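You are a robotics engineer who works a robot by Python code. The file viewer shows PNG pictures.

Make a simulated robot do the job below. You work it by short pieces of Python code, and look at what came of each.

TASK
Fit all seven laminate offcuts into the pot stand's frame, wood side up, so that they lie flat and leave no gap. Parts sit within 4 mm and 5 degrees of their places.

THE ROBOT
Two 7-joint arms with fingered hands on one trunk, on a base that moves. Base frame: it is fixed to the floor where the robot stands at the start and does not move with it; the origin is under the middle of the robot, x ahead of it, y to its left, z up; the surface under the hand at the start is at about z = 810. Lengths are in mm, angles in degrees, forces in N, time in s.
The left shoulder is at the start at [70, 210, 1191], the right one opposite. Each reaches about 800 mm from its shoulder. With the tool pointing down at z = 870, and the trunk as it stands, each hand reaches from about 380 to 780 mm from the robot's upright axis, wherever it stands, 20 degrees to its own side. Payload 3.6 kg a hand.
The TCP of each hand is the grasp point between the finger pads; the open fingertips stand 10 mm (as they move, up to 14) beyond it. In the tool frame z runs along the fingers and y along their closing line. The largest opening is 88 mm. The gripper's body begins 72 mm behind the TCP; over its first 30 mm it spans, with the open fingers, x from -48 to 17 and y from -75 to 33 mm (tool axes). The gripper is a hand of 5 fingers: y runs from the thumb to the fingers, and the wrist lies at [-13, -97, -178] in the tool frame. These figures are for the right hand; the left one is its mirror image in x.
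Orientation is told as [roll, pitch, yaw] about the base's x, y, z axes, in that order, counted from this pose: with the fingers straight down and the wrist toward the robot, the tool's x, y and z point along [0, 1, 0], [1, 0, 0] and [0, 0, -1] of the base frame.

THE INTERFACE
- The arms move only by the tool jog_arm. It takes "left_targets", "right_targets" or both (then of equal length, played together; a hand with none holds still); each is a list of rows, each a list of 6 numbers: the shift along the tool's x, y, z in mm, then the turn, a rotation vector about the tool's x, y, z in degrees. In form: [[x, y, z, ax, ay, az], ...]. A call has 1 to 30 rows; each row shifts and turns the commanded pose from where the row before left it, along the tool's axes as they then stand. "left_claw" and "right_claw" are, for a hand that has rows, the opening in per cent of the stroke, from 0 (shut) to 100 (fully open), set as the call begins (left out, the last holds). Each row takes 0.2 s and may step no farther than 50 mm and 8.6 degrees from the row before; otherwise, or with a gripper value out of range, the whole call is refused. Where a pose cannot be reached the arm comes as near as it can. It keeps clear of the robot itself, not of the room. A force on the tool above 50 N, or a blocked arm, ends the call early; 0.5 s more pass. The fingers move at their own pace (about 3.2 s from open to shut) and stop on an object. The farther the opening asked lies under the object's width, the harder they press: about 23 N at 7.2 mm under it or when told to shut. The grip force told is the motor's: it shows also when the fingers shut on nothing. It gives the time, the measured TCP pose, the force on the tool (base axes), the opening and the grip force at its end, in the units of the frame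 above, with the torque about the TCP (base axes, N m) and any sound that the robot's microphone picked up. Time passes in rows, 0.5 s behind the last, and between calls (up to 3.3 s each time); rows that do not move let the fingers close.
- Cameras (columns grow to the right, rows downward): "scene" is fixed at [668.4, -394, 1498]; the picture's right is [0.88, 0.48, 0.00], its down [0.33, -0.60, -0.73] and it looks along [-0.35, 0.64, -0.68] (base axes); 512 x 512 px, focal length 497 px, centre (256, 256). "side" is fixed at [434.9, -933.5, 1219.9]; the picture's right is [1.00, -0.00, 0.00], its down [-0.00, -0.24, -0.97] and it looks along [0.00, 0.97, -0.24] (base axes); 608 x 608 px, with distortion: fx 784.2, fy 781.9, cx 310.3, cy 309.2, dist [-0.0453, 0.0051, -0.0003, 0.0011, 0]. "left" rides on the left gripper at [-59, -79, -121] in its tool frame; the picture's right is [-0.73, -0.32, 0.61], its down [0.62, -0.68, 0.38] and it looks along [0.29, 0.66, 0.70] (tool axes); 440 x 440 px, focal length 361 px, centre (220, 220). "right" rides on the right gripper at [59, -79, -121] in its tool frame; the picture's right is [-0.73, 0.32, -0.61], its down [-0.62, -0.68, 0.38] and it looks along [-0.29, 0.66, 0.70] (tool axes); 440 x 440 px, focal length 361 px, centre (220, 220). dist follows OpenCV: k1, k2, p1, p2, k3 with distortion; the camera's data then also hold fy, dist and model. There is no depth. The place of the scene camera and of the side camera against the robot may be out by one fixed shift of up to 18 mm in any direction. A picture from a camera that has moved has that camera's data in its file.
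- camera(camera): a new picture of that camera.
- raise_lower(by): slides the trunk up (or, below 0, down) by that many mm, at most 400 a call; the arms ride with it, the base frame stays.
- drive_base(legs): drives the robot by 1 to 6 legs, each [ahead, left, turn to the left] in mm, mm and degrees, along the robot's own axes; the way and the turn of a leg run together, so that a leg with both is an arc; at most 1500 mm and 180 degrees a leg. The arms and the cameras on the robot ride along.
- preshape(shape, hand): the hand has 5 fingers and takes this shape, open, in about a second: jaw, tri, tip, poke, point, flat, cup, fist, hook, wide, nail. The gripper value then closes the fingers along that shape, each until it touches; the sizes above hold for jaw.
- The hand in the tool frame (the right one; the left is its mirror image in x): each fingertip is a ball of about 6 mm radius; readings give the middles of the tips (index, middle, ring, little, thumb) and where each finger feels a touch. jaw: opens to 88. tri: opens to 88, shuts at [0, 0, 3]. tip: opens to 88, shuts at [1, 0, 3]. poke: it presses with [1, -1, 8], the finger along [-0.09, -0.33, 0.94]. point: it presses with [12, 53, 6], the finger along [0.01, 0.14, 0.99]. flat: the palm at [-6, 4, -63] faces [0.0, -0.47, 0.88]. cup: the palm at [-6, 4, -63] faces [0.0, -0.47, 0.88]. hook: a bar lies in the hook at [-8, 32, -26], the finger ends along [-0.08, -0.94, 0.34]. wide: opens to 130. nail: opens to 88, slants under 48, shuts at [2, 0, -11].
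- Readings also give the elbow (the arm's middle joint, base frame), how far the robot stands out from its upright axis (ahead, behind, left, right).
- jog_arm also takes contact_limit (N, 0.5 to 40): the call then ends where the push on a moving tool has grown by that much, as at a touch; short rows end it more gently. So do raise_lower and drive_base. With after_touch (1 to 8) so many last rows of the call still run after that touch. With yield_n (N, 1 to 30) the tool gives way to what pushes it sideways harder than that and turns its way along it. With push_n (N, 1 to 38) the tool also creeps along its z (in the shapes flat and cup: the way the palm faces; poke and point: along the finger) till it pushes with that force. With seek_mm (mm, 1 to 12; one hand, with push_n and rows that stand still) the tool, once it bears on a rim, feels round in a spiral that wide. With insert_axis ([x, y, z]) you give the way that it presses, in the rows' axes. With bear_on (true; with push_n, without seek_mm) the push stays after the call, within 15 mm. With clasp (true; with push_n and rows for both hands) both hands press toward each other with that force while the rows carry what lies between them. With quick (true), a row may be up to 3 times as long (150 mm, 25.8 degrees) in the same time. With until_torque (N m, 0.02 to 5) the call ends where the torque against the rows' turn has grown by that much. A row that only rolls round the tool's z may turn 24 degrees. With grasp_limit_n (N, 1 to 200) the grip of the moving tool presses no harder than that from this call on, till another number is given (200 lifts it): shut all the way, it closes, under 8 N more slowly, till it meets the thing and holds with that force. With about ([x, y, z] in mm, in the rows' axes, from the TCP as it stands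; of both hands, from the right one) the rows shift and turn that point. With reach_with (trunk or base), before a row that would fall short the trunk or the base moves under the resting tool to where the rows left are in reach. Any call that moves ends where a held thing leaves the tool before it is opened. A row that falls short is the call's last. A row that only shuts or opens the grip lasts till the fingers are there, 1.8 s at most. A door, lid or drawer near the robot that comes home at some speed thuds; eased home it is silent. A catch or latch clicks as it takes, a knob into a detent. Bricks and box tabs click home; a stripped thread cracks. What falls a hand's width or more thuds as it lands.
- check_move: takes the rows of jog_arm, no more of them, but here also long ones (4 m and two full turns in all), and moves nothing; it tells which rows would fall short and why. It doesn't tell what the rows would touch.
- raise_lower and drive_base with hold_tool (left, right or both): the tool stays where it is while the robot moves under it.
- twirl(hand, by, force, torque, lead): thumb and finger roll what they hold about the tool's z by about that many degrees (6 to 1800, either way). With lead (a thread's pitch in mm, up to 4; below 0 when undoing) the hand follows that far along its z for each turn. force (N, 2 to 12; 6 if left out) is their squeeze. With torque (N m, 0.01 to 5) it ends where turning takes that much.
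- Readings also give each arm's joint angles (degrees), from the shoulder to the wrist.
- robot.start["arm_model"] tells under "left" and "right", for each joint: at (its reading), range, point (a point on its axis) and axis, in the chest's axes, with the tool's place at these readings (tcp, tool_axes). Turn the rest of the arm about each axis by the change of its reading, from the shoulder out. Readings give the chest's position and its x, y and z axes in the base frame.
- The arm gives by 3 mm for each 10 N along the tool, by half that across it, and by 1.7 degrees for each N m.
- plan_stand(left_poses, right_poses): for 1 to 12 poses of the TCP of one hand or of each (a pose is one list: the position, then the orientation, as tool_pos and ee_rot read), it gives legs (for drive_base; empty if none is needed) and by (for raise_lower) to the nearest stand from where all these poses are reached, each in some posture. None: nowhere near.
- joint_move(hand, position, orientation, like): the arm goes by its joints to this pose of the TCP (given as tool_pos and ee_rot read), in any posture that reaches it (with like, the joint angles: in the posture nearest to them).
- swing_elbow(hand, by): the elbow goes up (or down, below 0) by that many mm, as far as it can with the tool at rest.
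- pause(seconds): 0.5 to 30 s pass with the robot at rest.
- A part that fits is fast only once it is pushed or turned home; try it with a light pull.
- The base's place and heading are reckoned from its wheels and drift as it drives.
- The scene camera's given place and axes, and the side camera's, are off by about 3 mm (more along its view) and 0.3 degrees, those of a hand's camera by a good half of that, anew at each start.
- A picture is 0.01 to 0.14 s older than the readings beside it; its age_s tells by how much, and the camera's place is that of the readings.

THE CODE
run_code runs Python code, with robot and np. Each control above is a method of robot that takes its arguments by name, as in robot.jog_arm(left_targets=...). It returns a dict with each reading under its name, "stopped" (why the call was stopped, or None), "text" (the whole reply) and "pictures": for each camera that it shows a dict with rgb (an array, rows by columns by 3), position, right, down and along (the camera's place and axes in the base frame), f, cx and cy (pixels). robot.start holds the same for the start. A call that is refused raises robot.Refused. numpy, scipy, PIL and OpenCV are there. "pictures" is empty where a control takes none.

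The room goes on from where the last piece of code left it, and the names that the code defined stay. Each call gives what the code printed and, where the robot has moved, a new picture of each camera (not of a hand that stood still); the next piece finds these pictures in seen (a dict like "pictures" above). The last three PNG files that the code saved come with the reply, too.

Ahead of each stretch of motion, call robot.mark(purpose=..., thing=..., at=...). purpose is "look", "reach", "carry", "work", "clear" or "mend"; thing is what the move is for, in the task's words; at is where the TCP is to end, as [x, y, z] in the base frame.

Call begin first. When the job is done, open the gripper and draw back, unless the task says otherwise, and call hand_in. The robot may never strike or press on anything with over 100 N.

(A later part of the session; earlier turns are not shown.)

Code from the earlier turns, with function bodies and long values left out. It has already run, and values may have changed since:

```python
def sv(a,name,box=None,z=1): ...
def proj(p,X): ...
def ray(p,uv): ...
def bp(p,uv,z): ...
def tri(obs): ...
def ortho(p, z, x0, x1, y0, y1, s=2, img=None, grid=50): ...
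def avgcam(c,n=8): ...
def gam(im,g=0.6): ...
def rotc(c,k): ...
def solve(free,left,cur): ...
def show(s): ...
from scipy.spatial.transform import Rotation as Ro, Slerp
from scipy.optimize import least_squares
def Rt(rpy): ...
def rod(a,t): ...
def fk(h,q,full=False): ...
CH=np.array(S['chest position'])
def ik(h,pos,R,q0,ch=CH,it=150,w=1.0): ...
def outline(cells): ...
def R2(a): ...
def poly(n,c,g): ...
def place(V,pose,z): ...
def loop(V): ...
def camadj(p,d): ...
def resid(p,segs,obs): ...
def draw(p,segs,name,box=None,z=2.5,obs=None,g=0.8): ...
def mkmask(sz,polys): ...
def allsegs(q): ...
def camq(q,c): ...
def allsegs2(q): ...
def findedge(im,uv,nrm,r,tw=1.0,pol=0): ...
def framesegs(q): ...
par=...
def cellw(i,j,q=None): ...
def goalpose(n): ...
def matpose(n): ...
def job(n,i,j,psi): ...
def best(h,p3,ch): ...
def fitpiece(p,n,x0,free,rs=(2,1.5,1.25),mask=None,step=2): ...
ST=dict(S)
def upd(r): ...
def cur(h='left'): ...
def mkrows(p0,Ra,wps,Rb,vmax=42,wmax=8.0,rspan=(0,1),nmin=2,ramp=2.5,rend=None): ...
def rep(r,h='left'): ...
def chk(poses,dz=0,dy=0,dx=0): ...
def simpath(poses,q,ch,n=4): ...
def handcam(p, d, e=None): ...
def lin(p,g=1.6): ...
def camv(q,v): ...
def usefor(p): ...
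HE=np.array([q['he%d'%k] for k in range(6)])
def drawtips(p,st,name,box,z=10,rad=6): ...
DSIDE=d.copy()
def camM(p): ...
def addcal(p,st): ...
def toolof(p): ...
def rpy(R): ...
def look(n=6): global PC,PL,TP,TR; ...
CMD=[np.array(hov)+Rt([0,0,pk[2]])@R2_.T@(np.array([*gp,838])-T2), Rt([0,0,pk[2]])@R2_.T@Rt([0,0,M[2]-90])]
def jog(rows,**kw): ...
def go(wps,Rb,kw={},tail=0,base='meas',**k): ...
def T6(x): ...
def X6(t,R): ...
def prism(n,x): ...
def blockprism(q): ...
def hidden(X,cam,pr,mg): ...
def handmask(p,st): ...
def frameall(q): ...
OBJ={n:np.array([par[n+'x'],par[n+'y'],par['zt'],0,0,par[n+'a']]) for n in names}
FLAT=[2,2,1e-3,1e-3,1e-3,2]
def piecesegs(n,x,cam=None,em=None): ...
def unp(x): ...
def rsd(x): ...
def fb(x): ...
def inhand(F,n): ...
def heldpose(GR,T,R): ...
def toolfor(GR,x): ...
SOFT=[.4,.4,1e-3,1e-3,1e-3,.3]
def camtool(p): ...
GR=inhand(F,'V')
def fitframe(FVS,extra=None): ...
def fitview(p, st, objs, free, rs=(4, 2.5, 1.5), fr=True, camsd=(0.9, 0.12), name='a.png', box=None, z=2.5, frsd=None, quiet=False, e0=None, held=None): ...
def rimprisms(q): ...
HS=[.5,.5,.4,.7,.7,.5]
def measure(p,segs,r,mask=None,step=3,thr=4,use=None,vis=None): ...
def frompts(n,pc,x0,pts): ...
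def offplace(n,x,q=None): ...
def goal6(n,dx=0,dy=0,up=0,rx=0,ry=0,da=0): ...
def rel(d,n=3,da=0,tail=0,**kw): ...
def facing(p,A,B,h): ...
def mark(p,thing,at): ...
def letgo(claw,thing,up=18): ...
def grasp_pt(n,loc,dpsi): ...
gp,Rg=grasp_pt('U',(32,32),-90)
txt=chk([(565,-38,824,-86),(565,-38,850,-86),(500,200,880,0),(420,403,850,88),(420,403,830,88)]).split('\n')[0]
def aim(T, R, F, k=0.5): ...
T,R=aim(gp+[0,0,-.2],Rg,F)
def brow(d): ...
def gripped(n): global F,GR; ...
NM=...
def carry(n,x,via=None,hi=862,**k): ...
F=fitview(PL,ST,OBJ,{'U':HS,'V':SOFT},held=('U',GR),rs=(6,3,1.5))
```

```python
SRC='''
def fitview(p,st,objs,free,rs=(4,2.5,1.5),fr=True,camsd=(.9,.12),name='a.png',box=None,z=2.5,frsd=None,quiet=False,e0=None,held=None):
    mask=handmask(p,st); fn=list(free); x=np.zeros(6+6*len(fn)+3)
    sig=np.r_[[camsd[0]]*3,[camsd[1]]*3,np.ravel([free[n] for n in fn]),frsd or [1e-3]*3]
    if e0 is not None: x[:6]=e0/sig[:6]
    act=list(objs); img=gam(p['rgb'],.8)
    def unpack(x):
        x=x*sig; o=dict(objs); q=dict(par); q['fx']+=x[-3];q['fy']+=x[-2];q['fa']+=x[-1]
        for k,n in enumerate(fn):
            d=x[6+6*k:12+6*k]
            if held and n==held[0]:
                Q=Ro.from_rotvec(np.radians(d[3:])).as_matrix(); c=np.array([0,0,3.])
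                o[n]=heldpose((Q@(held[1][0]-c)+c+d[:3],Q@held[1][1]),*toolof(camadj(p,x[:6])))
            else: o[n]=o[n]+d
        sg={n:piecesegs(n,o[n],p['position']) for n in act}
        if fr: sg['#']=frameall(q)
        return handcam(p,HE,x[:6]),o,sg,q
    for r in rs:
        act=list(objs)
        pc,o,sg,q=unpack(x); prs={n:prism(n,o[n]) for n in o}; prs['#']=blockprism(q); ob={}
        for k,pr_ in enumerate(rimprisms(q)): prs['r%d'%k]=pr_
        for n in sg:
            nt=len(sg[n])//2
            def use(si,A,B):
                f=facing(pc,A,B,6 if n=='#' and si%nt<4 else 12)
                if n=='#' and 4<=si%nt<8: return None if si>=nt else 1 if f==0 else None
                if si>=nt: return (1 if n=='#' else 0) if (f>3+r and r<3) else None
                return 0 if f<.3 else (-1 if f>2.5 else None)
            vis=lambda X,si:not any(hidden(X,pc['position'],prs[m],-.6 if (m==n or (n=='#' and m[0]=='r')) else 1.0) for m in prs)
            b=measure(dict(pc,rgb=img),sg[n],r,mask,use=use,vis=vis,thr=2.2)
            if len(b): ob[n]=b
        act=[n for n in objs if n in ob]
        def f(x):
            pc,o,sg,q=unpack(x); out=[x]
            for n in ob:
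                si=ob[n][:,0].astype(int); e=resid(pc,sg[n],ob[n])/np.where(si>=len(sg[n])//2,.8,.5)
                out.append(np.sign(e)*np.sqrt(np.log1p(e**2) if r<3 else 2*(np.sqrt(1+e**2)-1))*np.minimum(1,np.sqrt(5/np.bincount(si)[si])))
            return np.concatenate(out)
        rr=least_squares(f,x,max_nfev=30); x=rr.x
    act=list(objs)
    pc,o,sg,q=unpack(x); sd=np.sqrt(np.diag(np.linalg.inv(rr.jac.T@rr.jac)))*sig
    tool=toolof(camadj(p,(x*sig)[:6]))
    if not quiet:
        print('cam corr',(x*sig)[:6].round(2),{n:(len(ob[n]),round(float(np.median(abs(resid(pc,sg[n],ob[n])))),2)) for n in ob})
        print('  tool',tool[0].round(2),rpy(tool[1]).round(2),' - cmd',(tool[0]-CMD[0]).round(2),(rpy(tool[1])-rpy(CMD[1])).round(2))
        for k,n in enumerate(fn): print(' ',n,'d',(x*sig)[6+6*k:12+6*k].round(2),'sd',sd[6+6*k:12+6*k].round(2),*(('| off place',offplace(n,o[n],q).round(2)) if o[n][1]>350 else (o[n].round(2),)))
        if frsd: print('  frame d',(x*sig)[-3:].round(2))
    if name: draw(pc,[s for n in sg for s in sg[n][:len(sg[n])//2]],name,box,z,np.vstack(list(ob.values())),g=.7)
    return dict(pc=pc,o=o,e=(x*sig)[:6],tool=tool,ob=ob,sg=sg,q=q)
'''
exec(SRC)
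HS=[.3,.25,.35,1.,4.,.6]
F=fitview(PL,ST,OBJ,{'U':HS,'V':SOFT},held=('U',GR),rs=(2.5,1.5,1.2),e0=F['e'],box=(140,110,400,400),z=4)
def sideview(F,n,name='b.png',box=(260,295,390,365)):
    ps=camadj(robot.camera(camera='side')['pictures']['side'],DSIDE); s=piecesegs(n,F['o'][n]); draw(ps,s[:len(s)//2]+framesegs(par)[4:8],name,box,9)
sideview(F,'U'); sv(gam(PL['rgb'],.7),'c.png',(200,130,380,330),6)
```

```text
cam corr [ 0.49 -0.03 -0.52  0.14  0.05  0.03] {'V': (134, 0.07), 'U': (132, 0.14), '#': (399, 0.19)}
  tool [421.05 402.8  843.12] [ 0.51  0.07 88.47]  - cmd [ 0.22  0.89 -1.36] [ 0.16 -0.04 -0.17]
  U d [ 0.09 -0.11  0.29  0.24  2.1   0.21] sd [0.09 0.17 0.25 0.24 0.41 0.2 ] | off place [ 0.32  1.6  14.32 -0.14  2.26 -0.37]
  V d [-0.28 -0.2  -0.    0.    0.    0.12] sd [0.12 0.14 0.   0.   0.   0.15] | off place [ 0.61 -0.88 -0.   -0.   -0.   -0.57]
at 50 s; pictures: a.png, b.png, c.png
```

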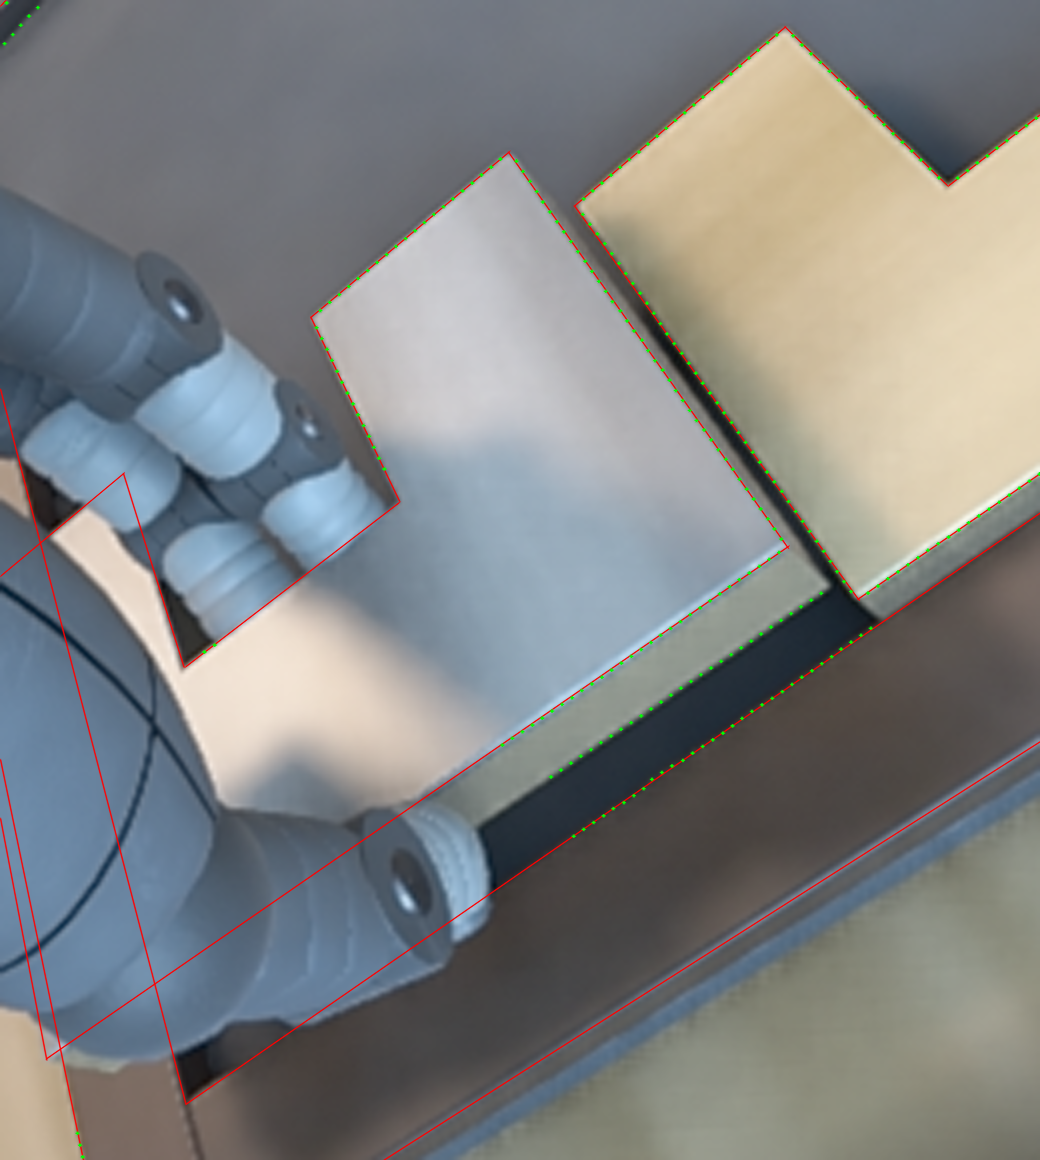

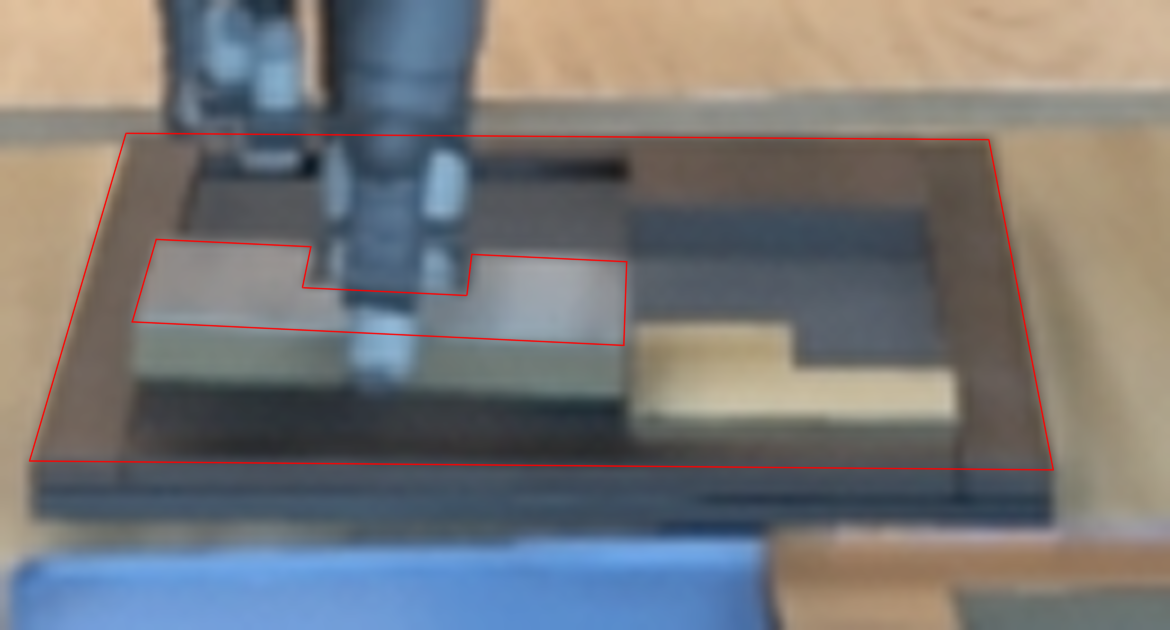

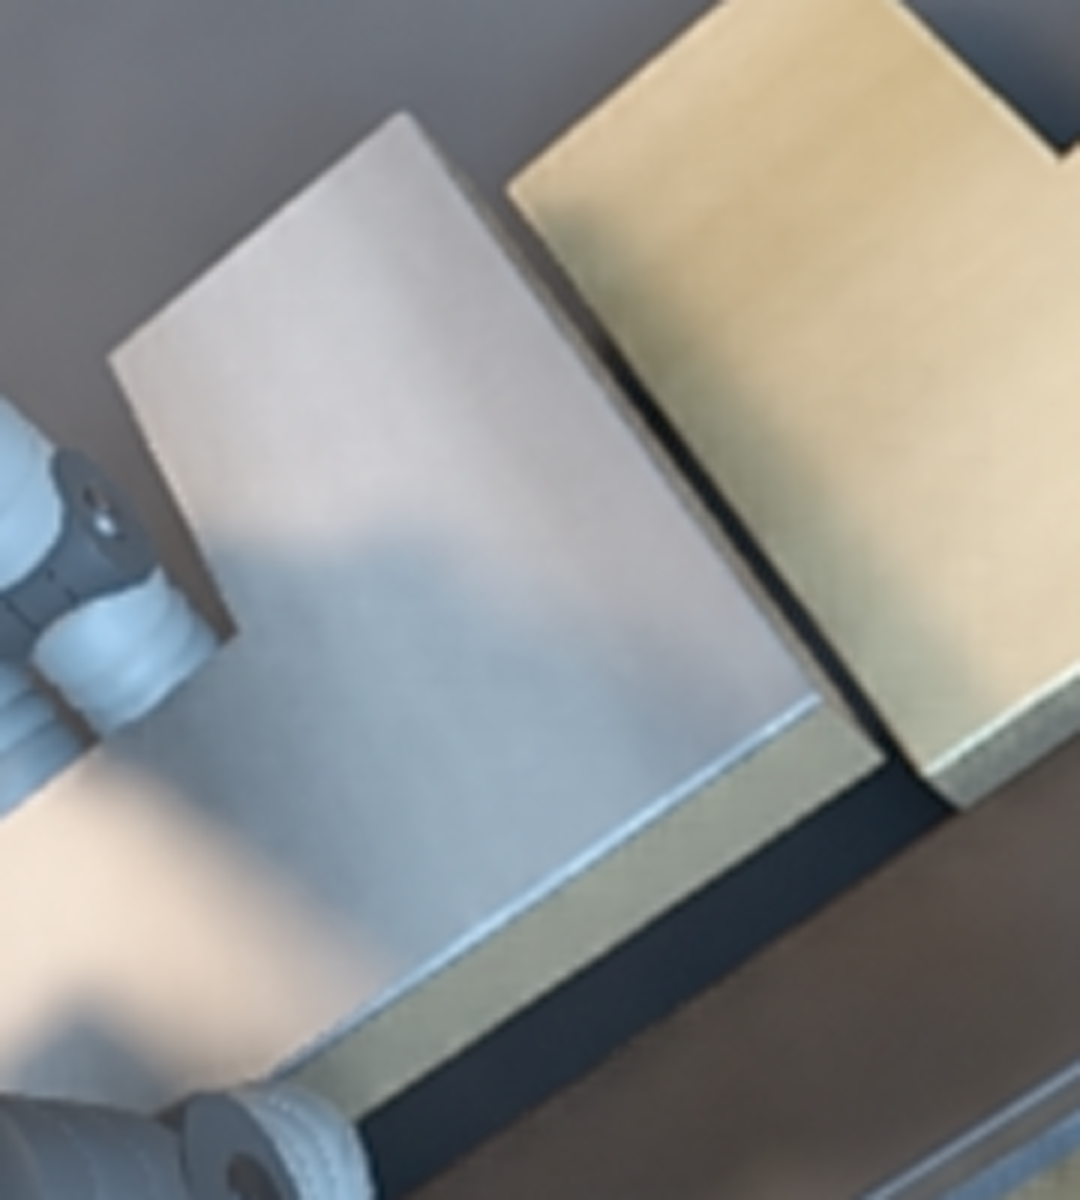

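```python
OBJ['V']=goal6('V',.7,-.9,0,0,0,-.55)
def moveheld(n,x,via=(),**kw):
    # bring the held piece from its measured pose to x
    G1=inhand(F,n); ws=[aim(*toolfor(G1,v),F,1.)[0] for v in via]; T,R=aim(*toolfor(G1,x),F,1.)
    k={a:kw.pop(a) for a in list(kw) if a in('vmax','rend','ramp','tail','nmin','rspan')}
    return go(ws+[T],R,kw,base='cmd',**k)
r=moveheld('U',goal6('U',.05,.2,3.6,0,.5,-.1),contact_limit=2.5,vmax=3.2,rend=2,ramp=1,rspan=(0,.6))
F=fitview(PL,ST,OBJ,{'U':HS,'V':SOFT},held=('U',GR),rs=(5,2.5,1.5)); sideview(F,'U')
```

```text
4 rows; aim [420.58 400.52 833.74] [-1.41 -0.08 88.92]
t 52.0 stopped: stopped in row 4 (left hand): the force on the tool changed by as much as was asked; the commanded pose now lies on the row's line, as far along as the tool got
{'tool_pos': [420.4, 401.6, 834.3], 'ee_rot': [-1.1, -0.3, 88.9], 'ft_force': [-0.4, 0.3, 0.4], 'moment': [-0.02, 0.01, 0.01], 'opening': 28.9, 'gripper_force': 9.3, 'shape': 'tri', 'fingertips': [[-7.4, 19.3, 2.6], [7.6, 20.9, 3.6], [20.7, -4.0, -55.2], [31.6, -3.9, -59.9], [1.3, -18.9, 1.9]], 'touch': [[-7.7, 16.3, 3.4], [8.5, 17.3, 3.1], None, None, [1.1, -15.8, 2.1]], 'joint angles': [77.2, 55.7, -125.0, 98.7, 48.1, -78.2, 153.3], 'elbow': [255.6, 451.1, 1217.9]} chest [3.0, 0.4, 1276.7] {"left joints allow a turn about the tool's z of": [360.0, -40.0], 'stopped in row 4 (left hand)': "the force on the tool changed by as much as was asked; the commanded pose now lies on the row's line, as far along as the tool got"}
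tool by cam [421.35 401.37 835.85] [-1.23 -0.35 89.04] | read [420.4, 401.6, 834.3] [-1.1, -0.3, 88.9] | cam spread [0. 0. 0.]
cam-cmd [0.77 0.85 2.12] [ 0.18 -0.27  0.12]
cam corr [-0.5  -0.38 -2.69  0.02  0.07 -0.02] {'V': (140, 0.08), 'U': (103, 0.13), '#': (364, 0.2)}
  tool [420.74 401.04 833.25] [-1.16 -0.36 89.02]  - cmd [ 0.15  0.52 -0.49] [ 0.25 -0.29  0.1 ]
  U d [ 0.33 -0.06  0.11  0.48  0.38  1.37] sd [0.11 0.19 0.27 0.24 0.51 0.24] | off place [-0.13 -0.09  4.64 -0.02 -1.12 -1.  ]
  V d [-0.06  0.24 -0.    0.    0.    0.01] sd [0.13 0.26 0.   0.   0.   0.14] | off place [ 0.63 -0.67 -0.   -0.   -0.   -0.54]
at 52 s; pictures: scene, left, side, a.png, b.png
```

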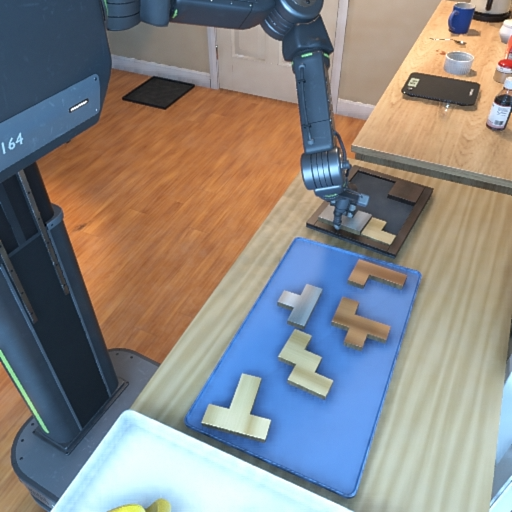

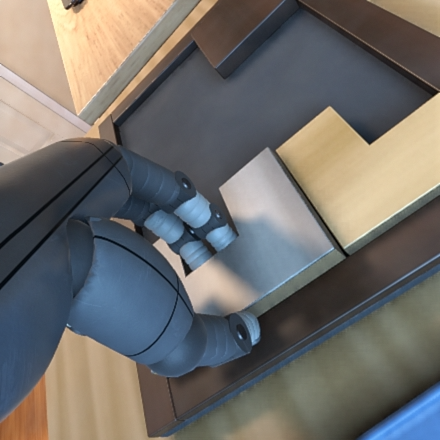

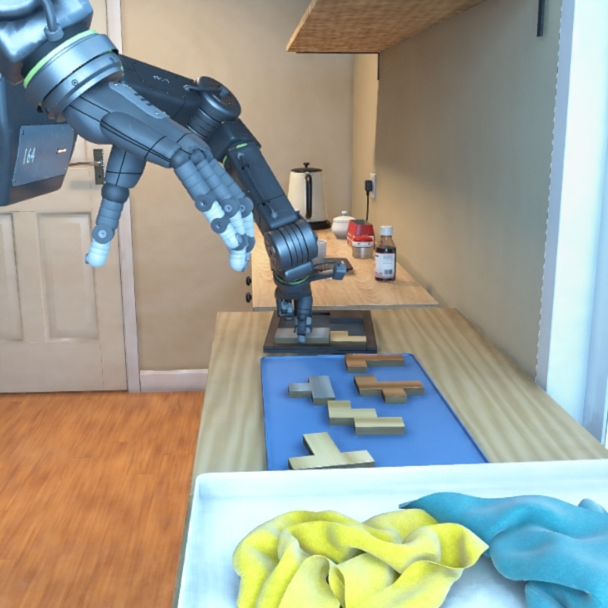

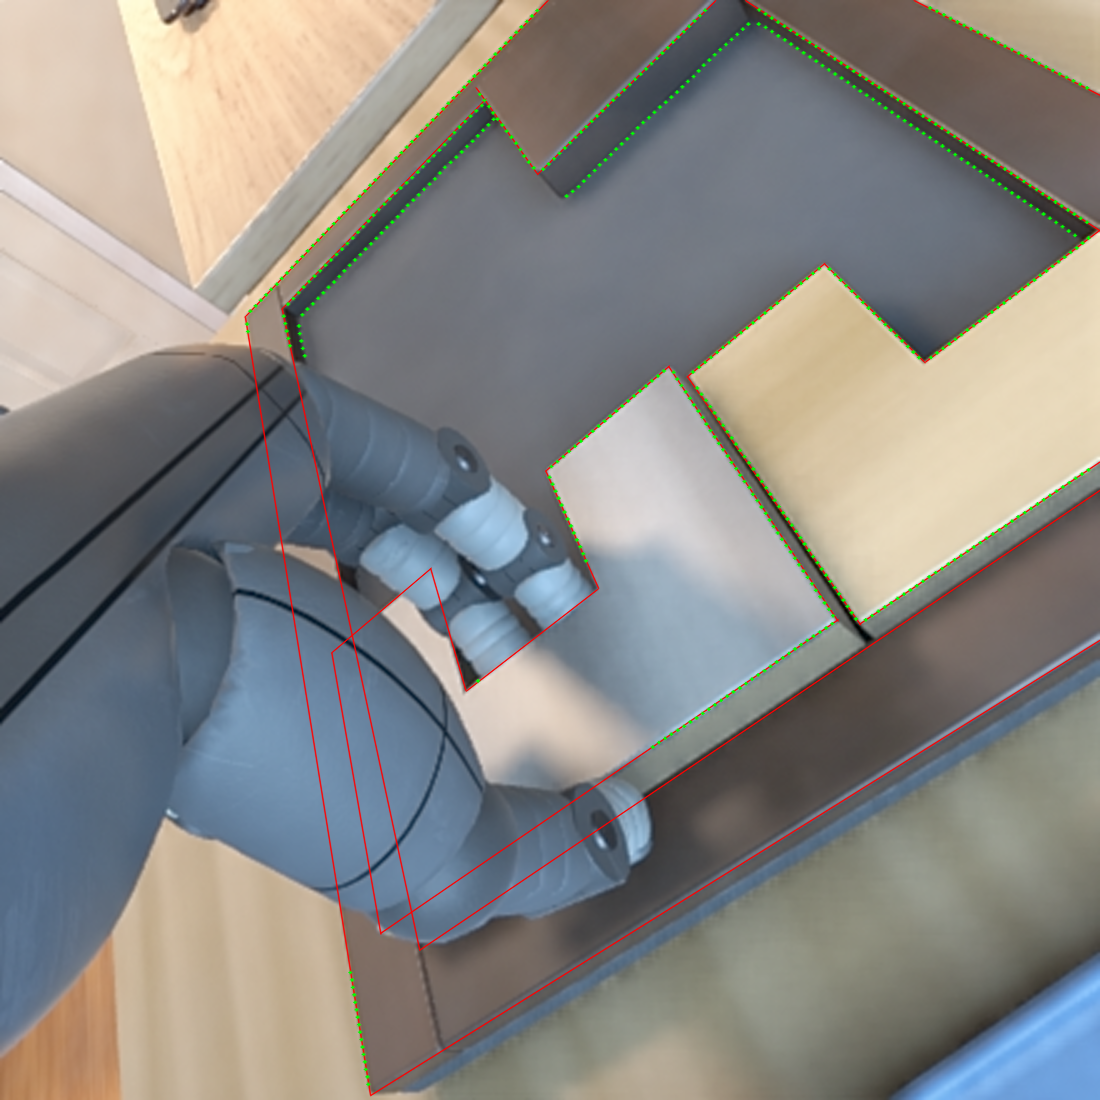

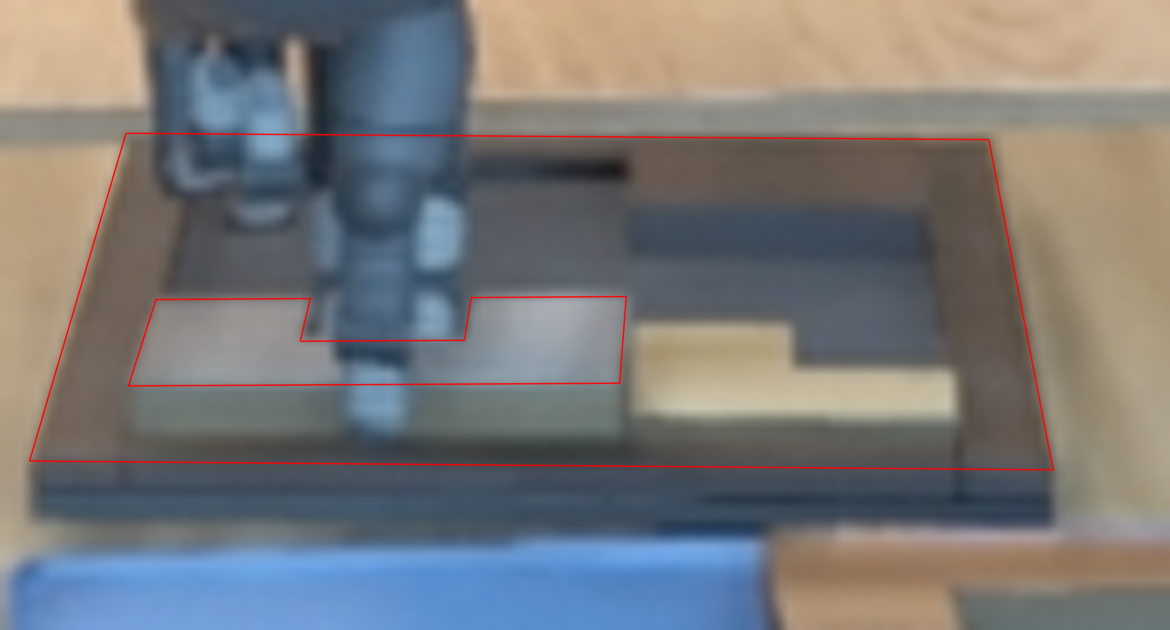

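```python
r=moveheld('U',goal6('U',.1,.3,3.0,0,-.6,0),via=[goal6('U',.1,.3,4.5,0,-.8,0)],vmax=.8,rend=1,ramp=1,rspan=(0,.4),tail=2)
F=fitview(PL,ST,OBJ,{'U':HS,'V':SOFT},held=('U',GR),rs=(5,2.5,1.5)); sideview(F,'U')
```

```text
5 rows; aim [421.07 400.92 832.09] [-0.88 -0.08 89.91]
t 53.2 stopped: None
{'tool_pos': [421.6, 400.9, 835.3], 'ee_rot': [-0.6, 0.2, 89.8], 'ft_force': [-1.6, 0.4, 4.2], 'mean force': [-1.58, 0.8, 3.29], 'moment': [-0.08, 0.03, -0.04], 'opening': 28.9, 'gripper_force': 9.0, 'shape': 'tri', 'fingertips': [[-7.4, 19.3, 2.6], [7.6, 20.9, 3.6], [20.7, -4.0, -55.2], [31.6, -3.9, -59.9], [1.3, -18.9, 1.9]], 'touch': [[-8.2, 16.4, 2.6], [8.7, 17.2, 2.2], None, None, [0.6, -16.8, 5.1]], 'joint angles': [77.0, 55.4, -124.5, 97.6, 49.5, -78.1, 152.6], 'elbow': [252.3, 449.2, 1216.8]} chest [1.4, -1.3, 1277.0] {"left joints allow a turn about the tool's z of": [360.0, -40.0]}
tool by cam [420.99 401.45 833.76] [-0.63  0.08 89.88] | read [421.6, 400.9, 835.3] [-0.6, 0.2, 89.8] | cam spread [0. 0. 0.]
cam-cmd [-0.08  0.53  1.66] [ 0.25  0.16 -0.03]
cam corr [ 0.15 -0.61 -1.05  0.14 -0.02 -0.03] {'V': (126, 0.08), 'U': (130, 0.2), '#': (386, 0.21)}
  tool [421.22 401.16 832.88] [-0.65 -0.06 89.85]  - cmd [0.15 0.25 0.79] [ 0.23  0.02 -0.06]
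  U d [ 0.27 -0.01  0.14  0.28  0.52  1.14] sd [0.12 0.17 0.26 0.25 0.51 0.26] | off place [ 0.15  0.06  4.23 -0.11 -0.48  0.07]
  V d [-0.04 -0.01 -0.    0.    0.    0.02] sd [0.12 0.14 0.   0.   0.   0.17] | off place [ 0.66 -0.92 -0.   -0.   -0.   -0.53]
at 53 s; pictures: scene, side, a.png, b.png
```

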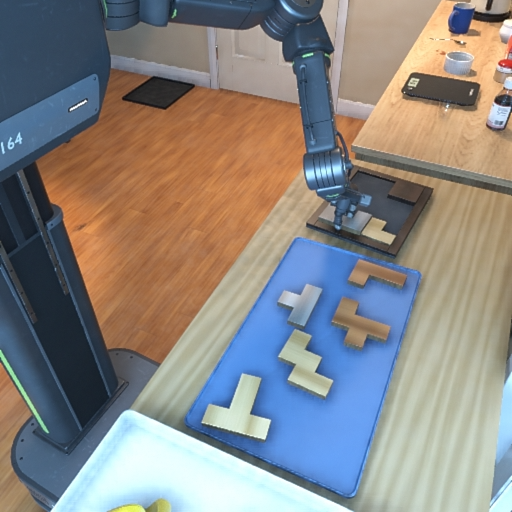

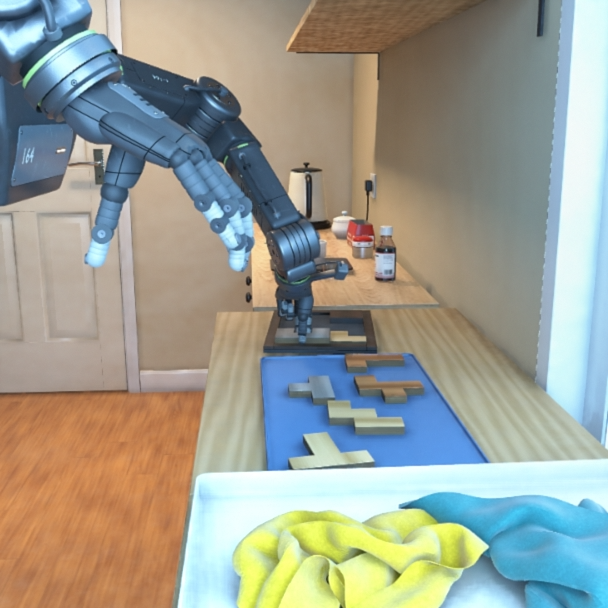

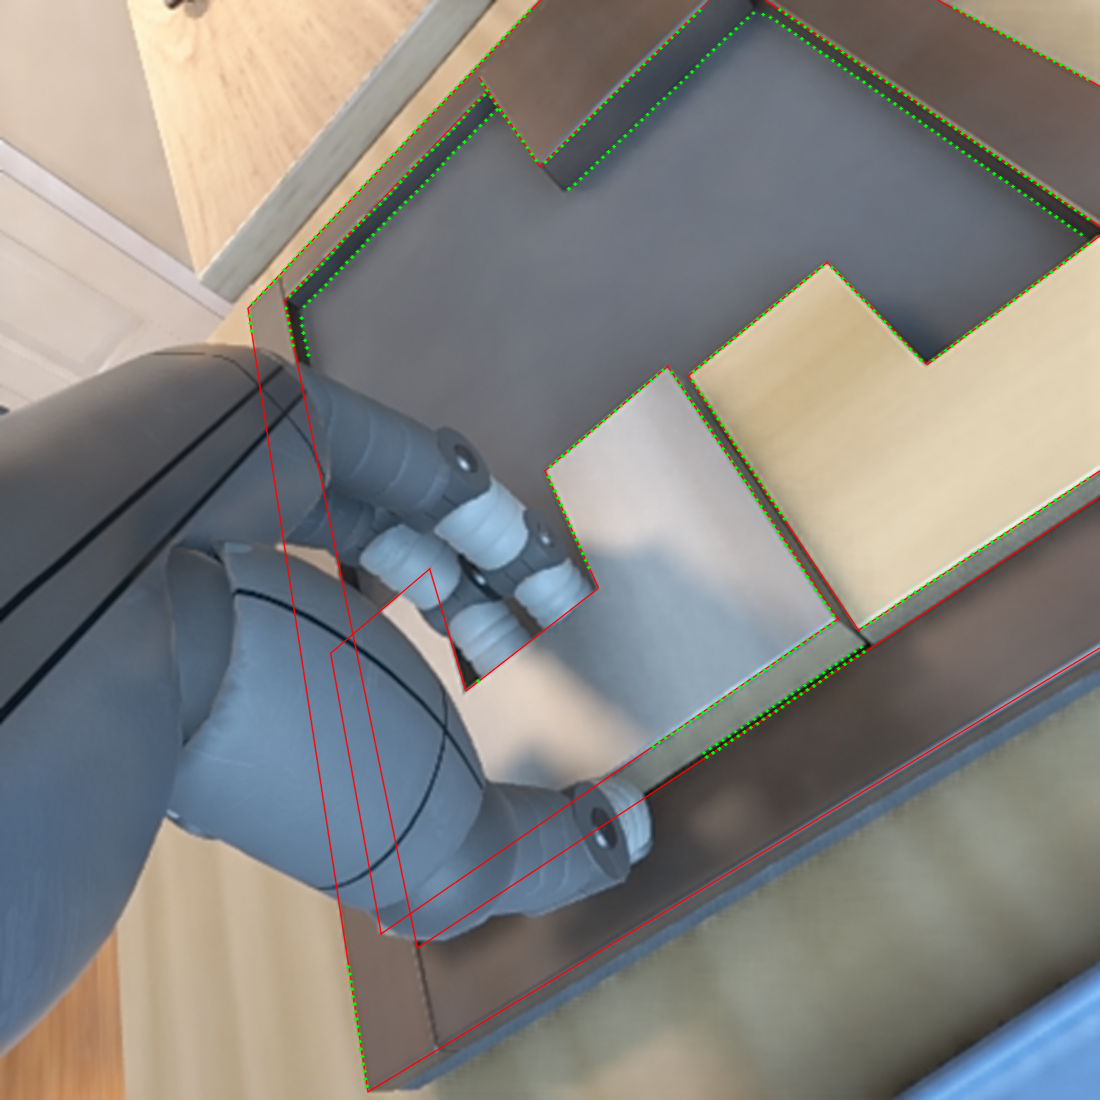

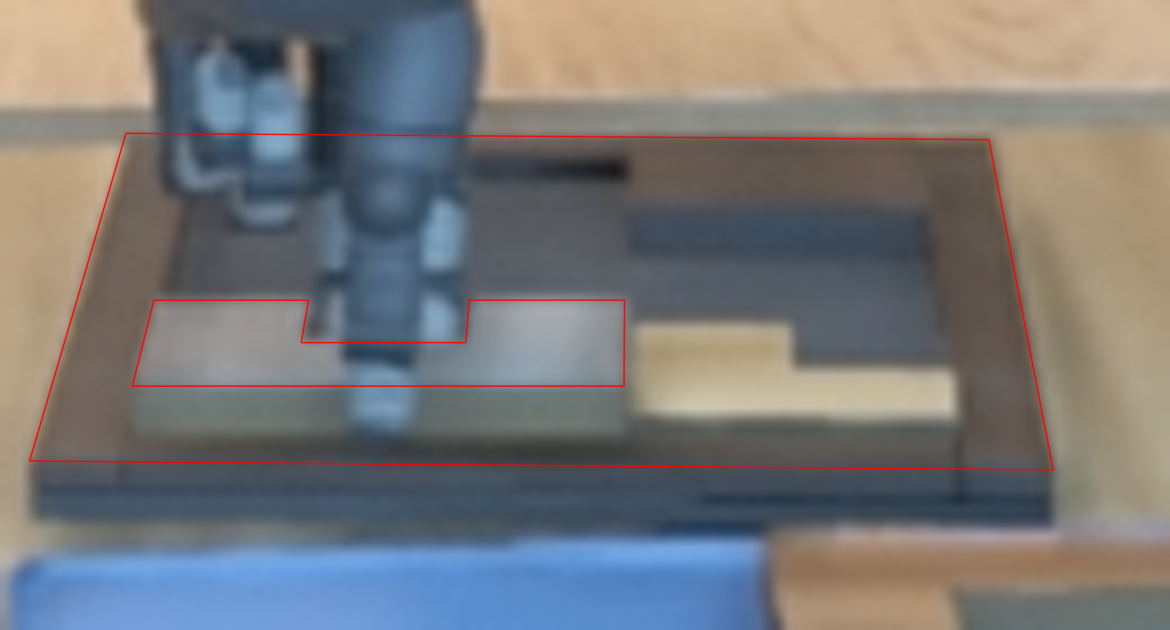

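```python
mark('clear',NM['U'],CMD[0]+[0,0,40])
r=jog([brow([0,0,1.0]),[0.]*6],left_claw=45)
OBJ['U']=goal6('U')
SEAT=[1.5,1.5,1.,1.5,1.5,1.5]
F=fitview(PL,ST,OBJ,{'U':SEAT,'V':SOFT},rs=(5,2.5,1.5),name=None)
F=fitview(PL,ST,OBJ,{'U':FLAT,'V':SOFT},rs=(5,2.5,1.5)); sideview(F,'U')
```

```text
t 55.6 stopped: None
{'tool_pos': [420.7, 401.2, 834.9], 'ee_rot': [-0.6, 0.1, 89.8], 'ft_force': [0.2, 0.5, 2.6], 'moment': [-0.06, 0.03, 0.03], 'opening': 38.6, 'gripper_force': 0.1, 'shape': 'tri', 'fingertips': [[-8.2, 24.8, 3.4], [7.7, 25.3, 3.3], [20.7, -4.0, -55.2], [31.6, -3.9, -59.9], [0.1, -26.0, 1.9]], 'touch': [None, None, None, None, [-3.2, -29.1, 9.6]], 'joint angles': [77.0, 55.6, -124.5, 98.0, 49.3, -78.4, 152.9], 'elbow': [257.5, 450.1, 1216.6]} chest [2.1, -1.4, 1277.0] {"left joints allow a turn about the tool's z of": [360.0, -40.0]}
tool by cam [420.21 401.59 834.14] [-0.61  0.03 89.84] | read [420.7, 401.2, 834.9] [-0.6, 0.1, 89.8] | cam spread [0. 0. 0.]
cam-cmd [-0.86  0.68  1.05] [ 0.27  0.11 -0.07]
cam corr [ 0.35 -0.72 -1.23  0.13 -0.02  0.02] {'V': (103, 0.09), 'U': (84, 0.07), '#': (367, 0.22)}
  tool [420.57 401.13 833.07] [-0.63 -0.1  89.86]  - cmd [-0.5   0.21 -0.02] [ 0.25 -0.02 -0.05]
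  U d [ 1.26  0.12 -0.18  0.14 -0.17 -0.66] sd [0.25 0.5  0.58 0.45 0.61 0.45] | off place [ 1.04  0.54 -0.03 -0.14  0.18 -0.66]
  V d [-0.09  0.15 -0.    0.    0.   -0.06] sd [0.12 0.16 0.   0.   0.   0.17] | off place [ 0.59 -0.73 -0.   -0.   -0.   -0.61]
cam corr [ 0.35 -0.68 -1.21  0.13 -0.02  0.02] {'V': (103, 0.09), 'U': (83, 0.12), '#': (362, 0.22)}
  tool [420.57 401.17 833.09] [-0.63 -0.1  89.86]  - cmd [-0.49  0.25 -0.  ] [ 0.25 -0.01 -0.05]
  U d [ 1.3   0.07 -0.    0.   -0.   -0.79] sd [0.14 0.14 0.   0.   0.   0.23] | off place [ 1.04  0.56 -0.   -0.    0.   -0.79]
  V d [-0.08  0.19 -0.    0.    0.   -0.07] sd [0.12 0.15 0.   0.   0.   0.17] | off place [ 0.59 -0.69 -0.   -0.   -0.   -0.62]
at 56 s; pictures: scene, left, side, a.png, b.png
```

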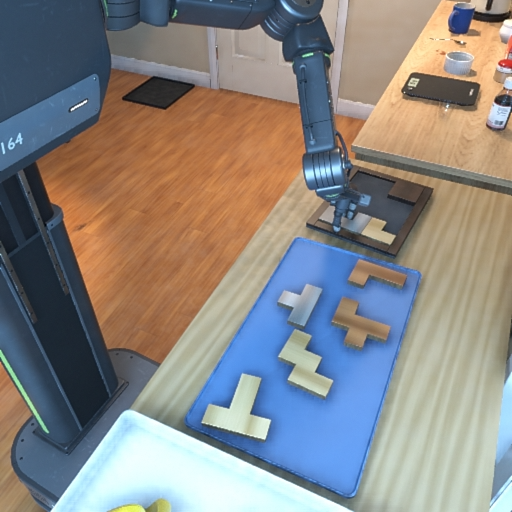

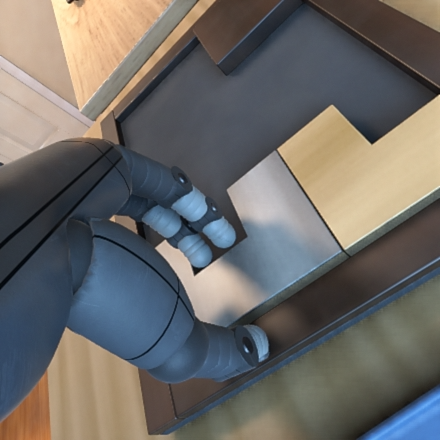

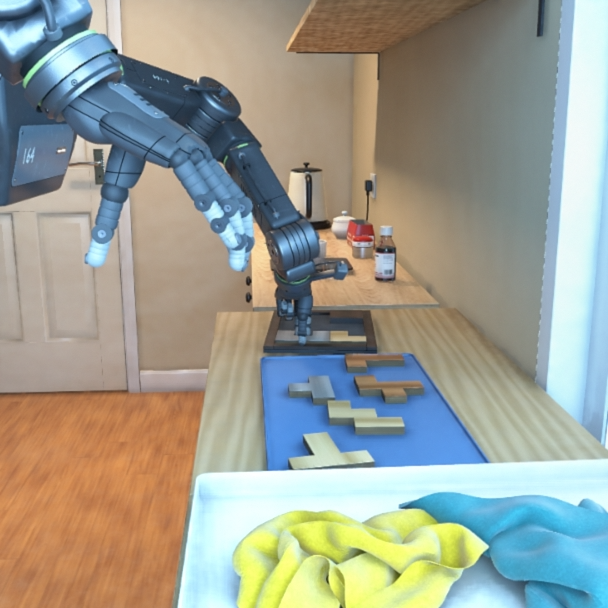

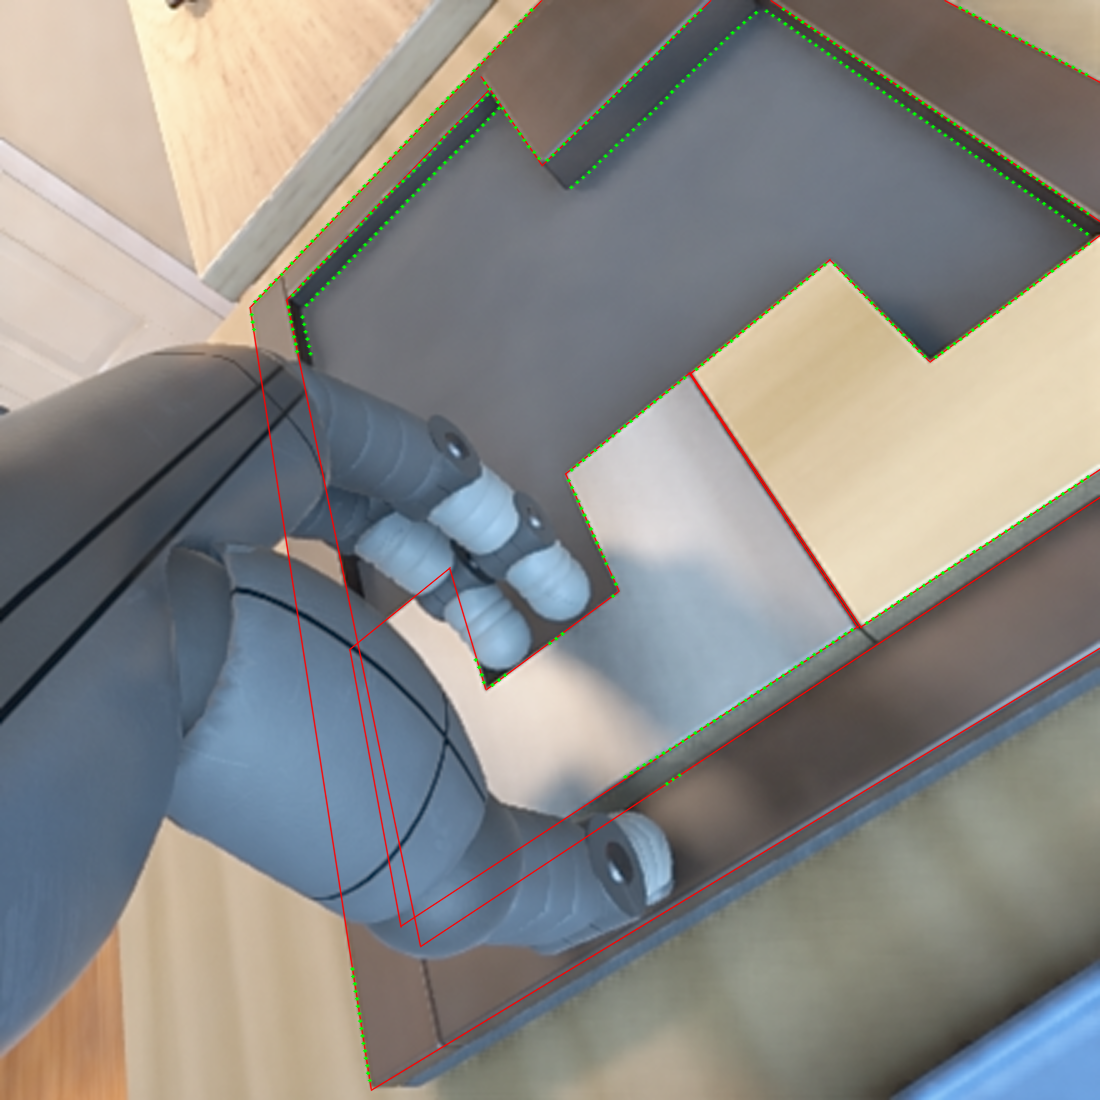

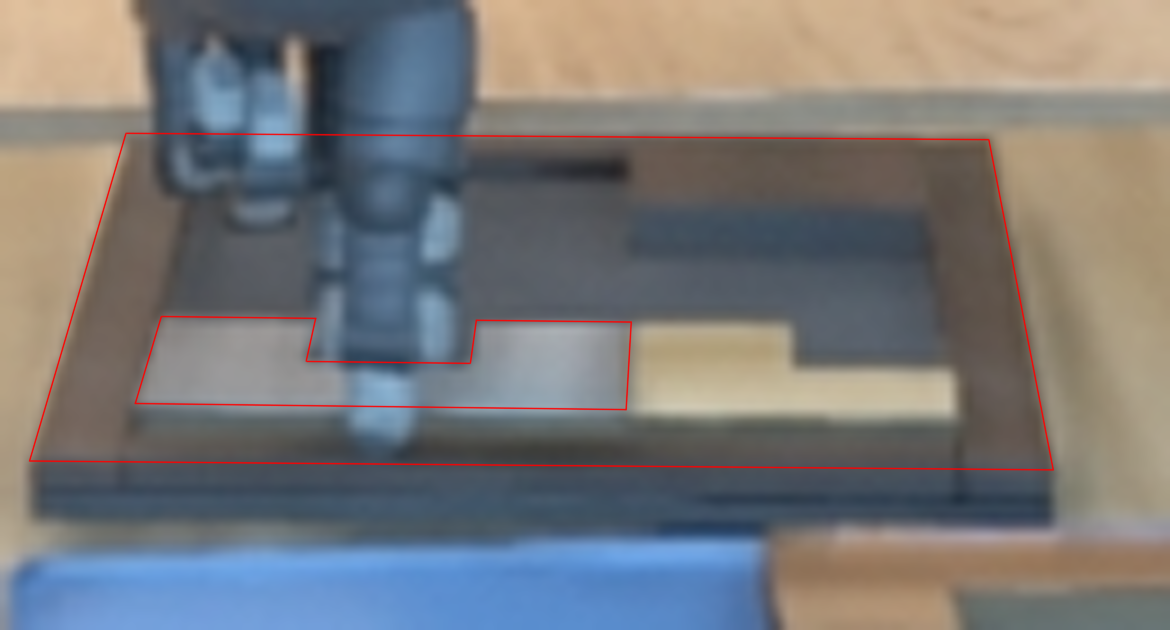

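```python
OBJ['U']=F['o']['U']
print('F pick here:',chk([(420,400,860,90),(516,194,860,4),(516,194,823,4),(516,194,865,4),(470,380,865,-92)]).split('\n')[0])
PO=dict(Fp=(459,532,-92),Tk=(486,-86,-77),Tp=(520,495,-2),tk=(432,158,4),tp=(489,512,88),Wk=(488,53,1),Wp=(425,548,-92),Lk=(537,300,-89),Lp=(423,596,-92))
for by in(110,140,170,200):
  for dz in(50,85,120,150):
    print(by,dz,{k:round(best('left',v,CH+[-8,by,dz])) for k,v in PO.items()})
```

```text
F pick here: left hand would fall short: row 5 (row 5: joint 3 at its end (1 is at the shoulder); short by 105.0 mm and 52.0 degrees; another posture of the arm reaches the last pose; with reach_with the robot looks for a place from which the rows are in reach)
110 50 {'Fp': 6, 'Tk': 13, 'Tp': 30, 'tk': 6, 'tp': 6, 'Wk': 5, 'Wp': 7, 'Lk': 17, 'Lp': 1}
110 85 {'Fp': 6, 'Tk': 9, 'Tp': 34, 'tk': 10, 'tp': 9, 'Wk': 9, 'Wp': 8, 'Lk': 17, 'Lp': -1}
110 120 {'Fp': 1, 'Tk': -1, 'Tp': 38, 'tk': 15, 'tp': 11, 'Wk': 14, 'Wp': 6, 'Lk': 17, 'Lp': -1}
110 150 {'Fp': -1, 'Tk': -1, 'Tp': 43, 'tk': 19, 'tp': 12, 'Wk': 18, 'Wp': 1, 'Lk': 16, 'Lp': -1}
140 50 {'Fp': 9, 'Tk': 5, 'Tp': 28, 'tk': 5, 'tp': 3, 'Wk': 4, 'Wp': 10, 'Lk': 18, 'Lp': 6}
140 85 {'Fp': 9, 'Tk': -1, 'Tp': 32, 'tk': 10, 'tp': 6, 'Wk': 9, 'Wp': 11, 'Lk': 18, 'Lp': 5}
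140 120 {'Fp': 8, 'Tk': -1, 'Tp': 36, 'tk': 14, 'tp': 9, 'Wk': 14, 'Wp': 10, 'Lk': 18, 'Lp': 3}
140 150 {'Fp': 4, 'Tk': -1, 'Tp': 41, 'tk': 18, 'tp': 11, 'Wk': 15, 'Wp': 9, 'Lk': 18, 'Lp': -1}
170 50 {'Fp': 12, 'Tk': -1, 'Tp': 26, 'tk': 5, 'tp': 1, 'Wk': 3, 'Wp': 13, 'Lk': 19, 'Lp': 9}
170 85 {'Fp': 12, 'Tk': -1, 'Tp': 29, 'tk': 9, 'tp': 4, 'Wk': 8, 'Wp': 13, 'Lk': 19, 'Lp': 9}
170 120 {'Fp': 12, 'Tk': -1, 'Tp': 34, 'tk': 13, 'tp': 7, 'Wk': 12, 'Wp': 14, 'Lk': 20, 'Lp': 8}
170 150 {'Fp': 10, 'Tk': -1, 'Tp': 39, 'tk': 17, 'tp': 10, 'Wk': 11, 'Wp': 13, 'Lk': 20, 'Lp': 6}
200 50 {'Fp': 14, 'Tk': -1, 'Tp': 23, 'tk': 4, 'tp': 0, 'Wk': 3, 'Wp': 15, 'Lk': 20, 'Lp': 11}
200 85 {'Fp': 15, 'Tk': -1, 'Tp': 27, 'tk': 8, 'tp': 2, 'Wk': 9, 'Wp': 16, 'Lk': 20, 'Lp': 12}
200 120 {'Fp': 15, 'Tk': -1, 'Tp': 32, 'tk': 12, 'tp': 6, 'Wk': 8, 'Wp': 16, 'Lk': 21, 'Lp': 12}
200 150 {'Fp': 14, 'Tk': -1, 'Tp': 37, 'tk': 16, 'tp': 8, 'Wk': 4, 'Wp': 16, 'Lk': 21, 'Lp': 11}
at 56 s; pictures: scene, side
```

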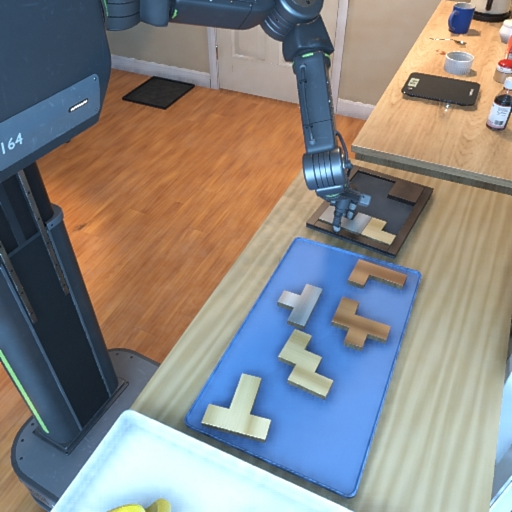

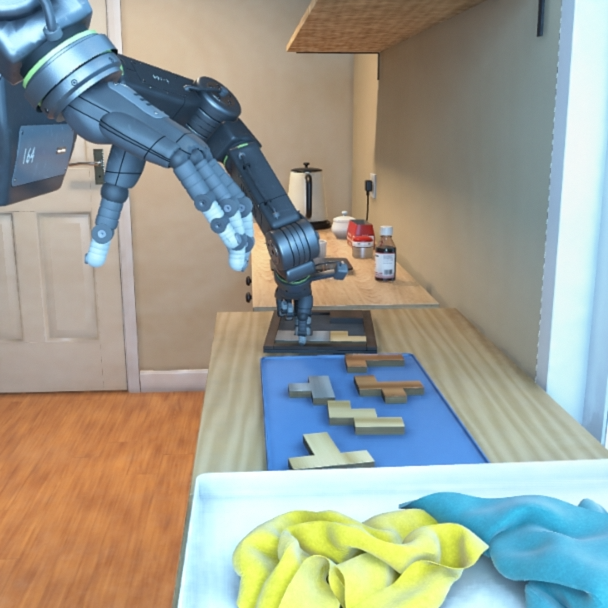

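```python
for pth in ([(500,220,865,-45),(490,260,865,-92),(467,407,865,-92)],[(490,350,865,-10),(467,407,865,-30),(467,407,865,-92)],[(500,260,865,-30),(480,340,865,-60),(467,407,865,-92)]):
    print(chk([(420,400,860,90),(470,300,865,45),(516,194,860,4),(516,194,823,4),(516,194,865,4)]+pth+[(467,407,828,-92)]).split('\n')[0])
ch=np.array(ST['chest position']); gp,Rg=grasp_pt('F',(0,64-2),0); print(gp)
qa,e,m=ik('left',CMD[0]+[0,0,50],CMD[1],ST['left_joint angles'],ch,w=0)
qb,e,m=ik('left',gp+[0,0,55],Rg,[30,50,-50,100,20,-60,60],ch); print(qa.round(),qb.round(),m)
for t in np.linspace(0,1,6):
    T,R=fk('left',qa+(qb-qa)*t); print((T+ch).round(),rpy(R).round())
simpath([(516,194,865,4),(467,407,850,-92)],qb,ch)
```

```text
every row is in reach
left hand would fall short: row 7 (row 7: joint 3 at its end (1 is at the shoulder); short by 20.0 mm and 6.0 degrees; another posture of the arm reaches the last pose; with reach_with the robot looks for a place from which the rows are in reach)
left hand would fall short: row 7 (row 7: joint 3 at its end (1 is at the shoulder); short by 58.0 mm and 21.0 degrees; another posture of the arm reaches the last pose; with reach_with the robot looks for a place from which the rows are in reach)
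[516.10302578 191.51588749 824.78612242]
[  88.   59. -130.  105.   53.  -81.  152.] [ 58.  49. -90. 104.  24. -60.  80.] 20.709401252474237
[421. 401. 883.] [-1. -0. 90.]
[447. 354. 874.] [ 1.  4. 72.]
[468. 308. 869.] [ 0.  7. 54.]
[485. 264. 868.] [-1.  7. 36.]
[501. 225. 872.] [-1.  5. 19.]
[516. 192. 880.] [ 0. -0.  4.]
[516. 194. 865.   4.] [ 60.  48. -95. 102.  23. -57.  83.] 0.0 24 elbow [ 263.  417. 1162.]
[504. 247. 861. -20.] [  63.   59. -100.  100.   36.  -31.   51.] 0.0 44 elbow [ 229.  457. 1192.]
[492. 300. 858. -44.] [  70.   64. -109.   89.  105.  -19.  -35.] 0.0 38 elbow [ 218.  470. 1214.]
[479. 354. 854. -68.] [ 55.  63. -86.  73. 127. -46. -85.] 0.0 35 elbow [ 206.  467. 1185.]
[467. 407. 850. -92.] [  60.   56.  -92.   50.  134.  -70. -116.] 0.0 11 elbow [ 239.  445. 1178.]
at 56 s; pictures: scene, side
```

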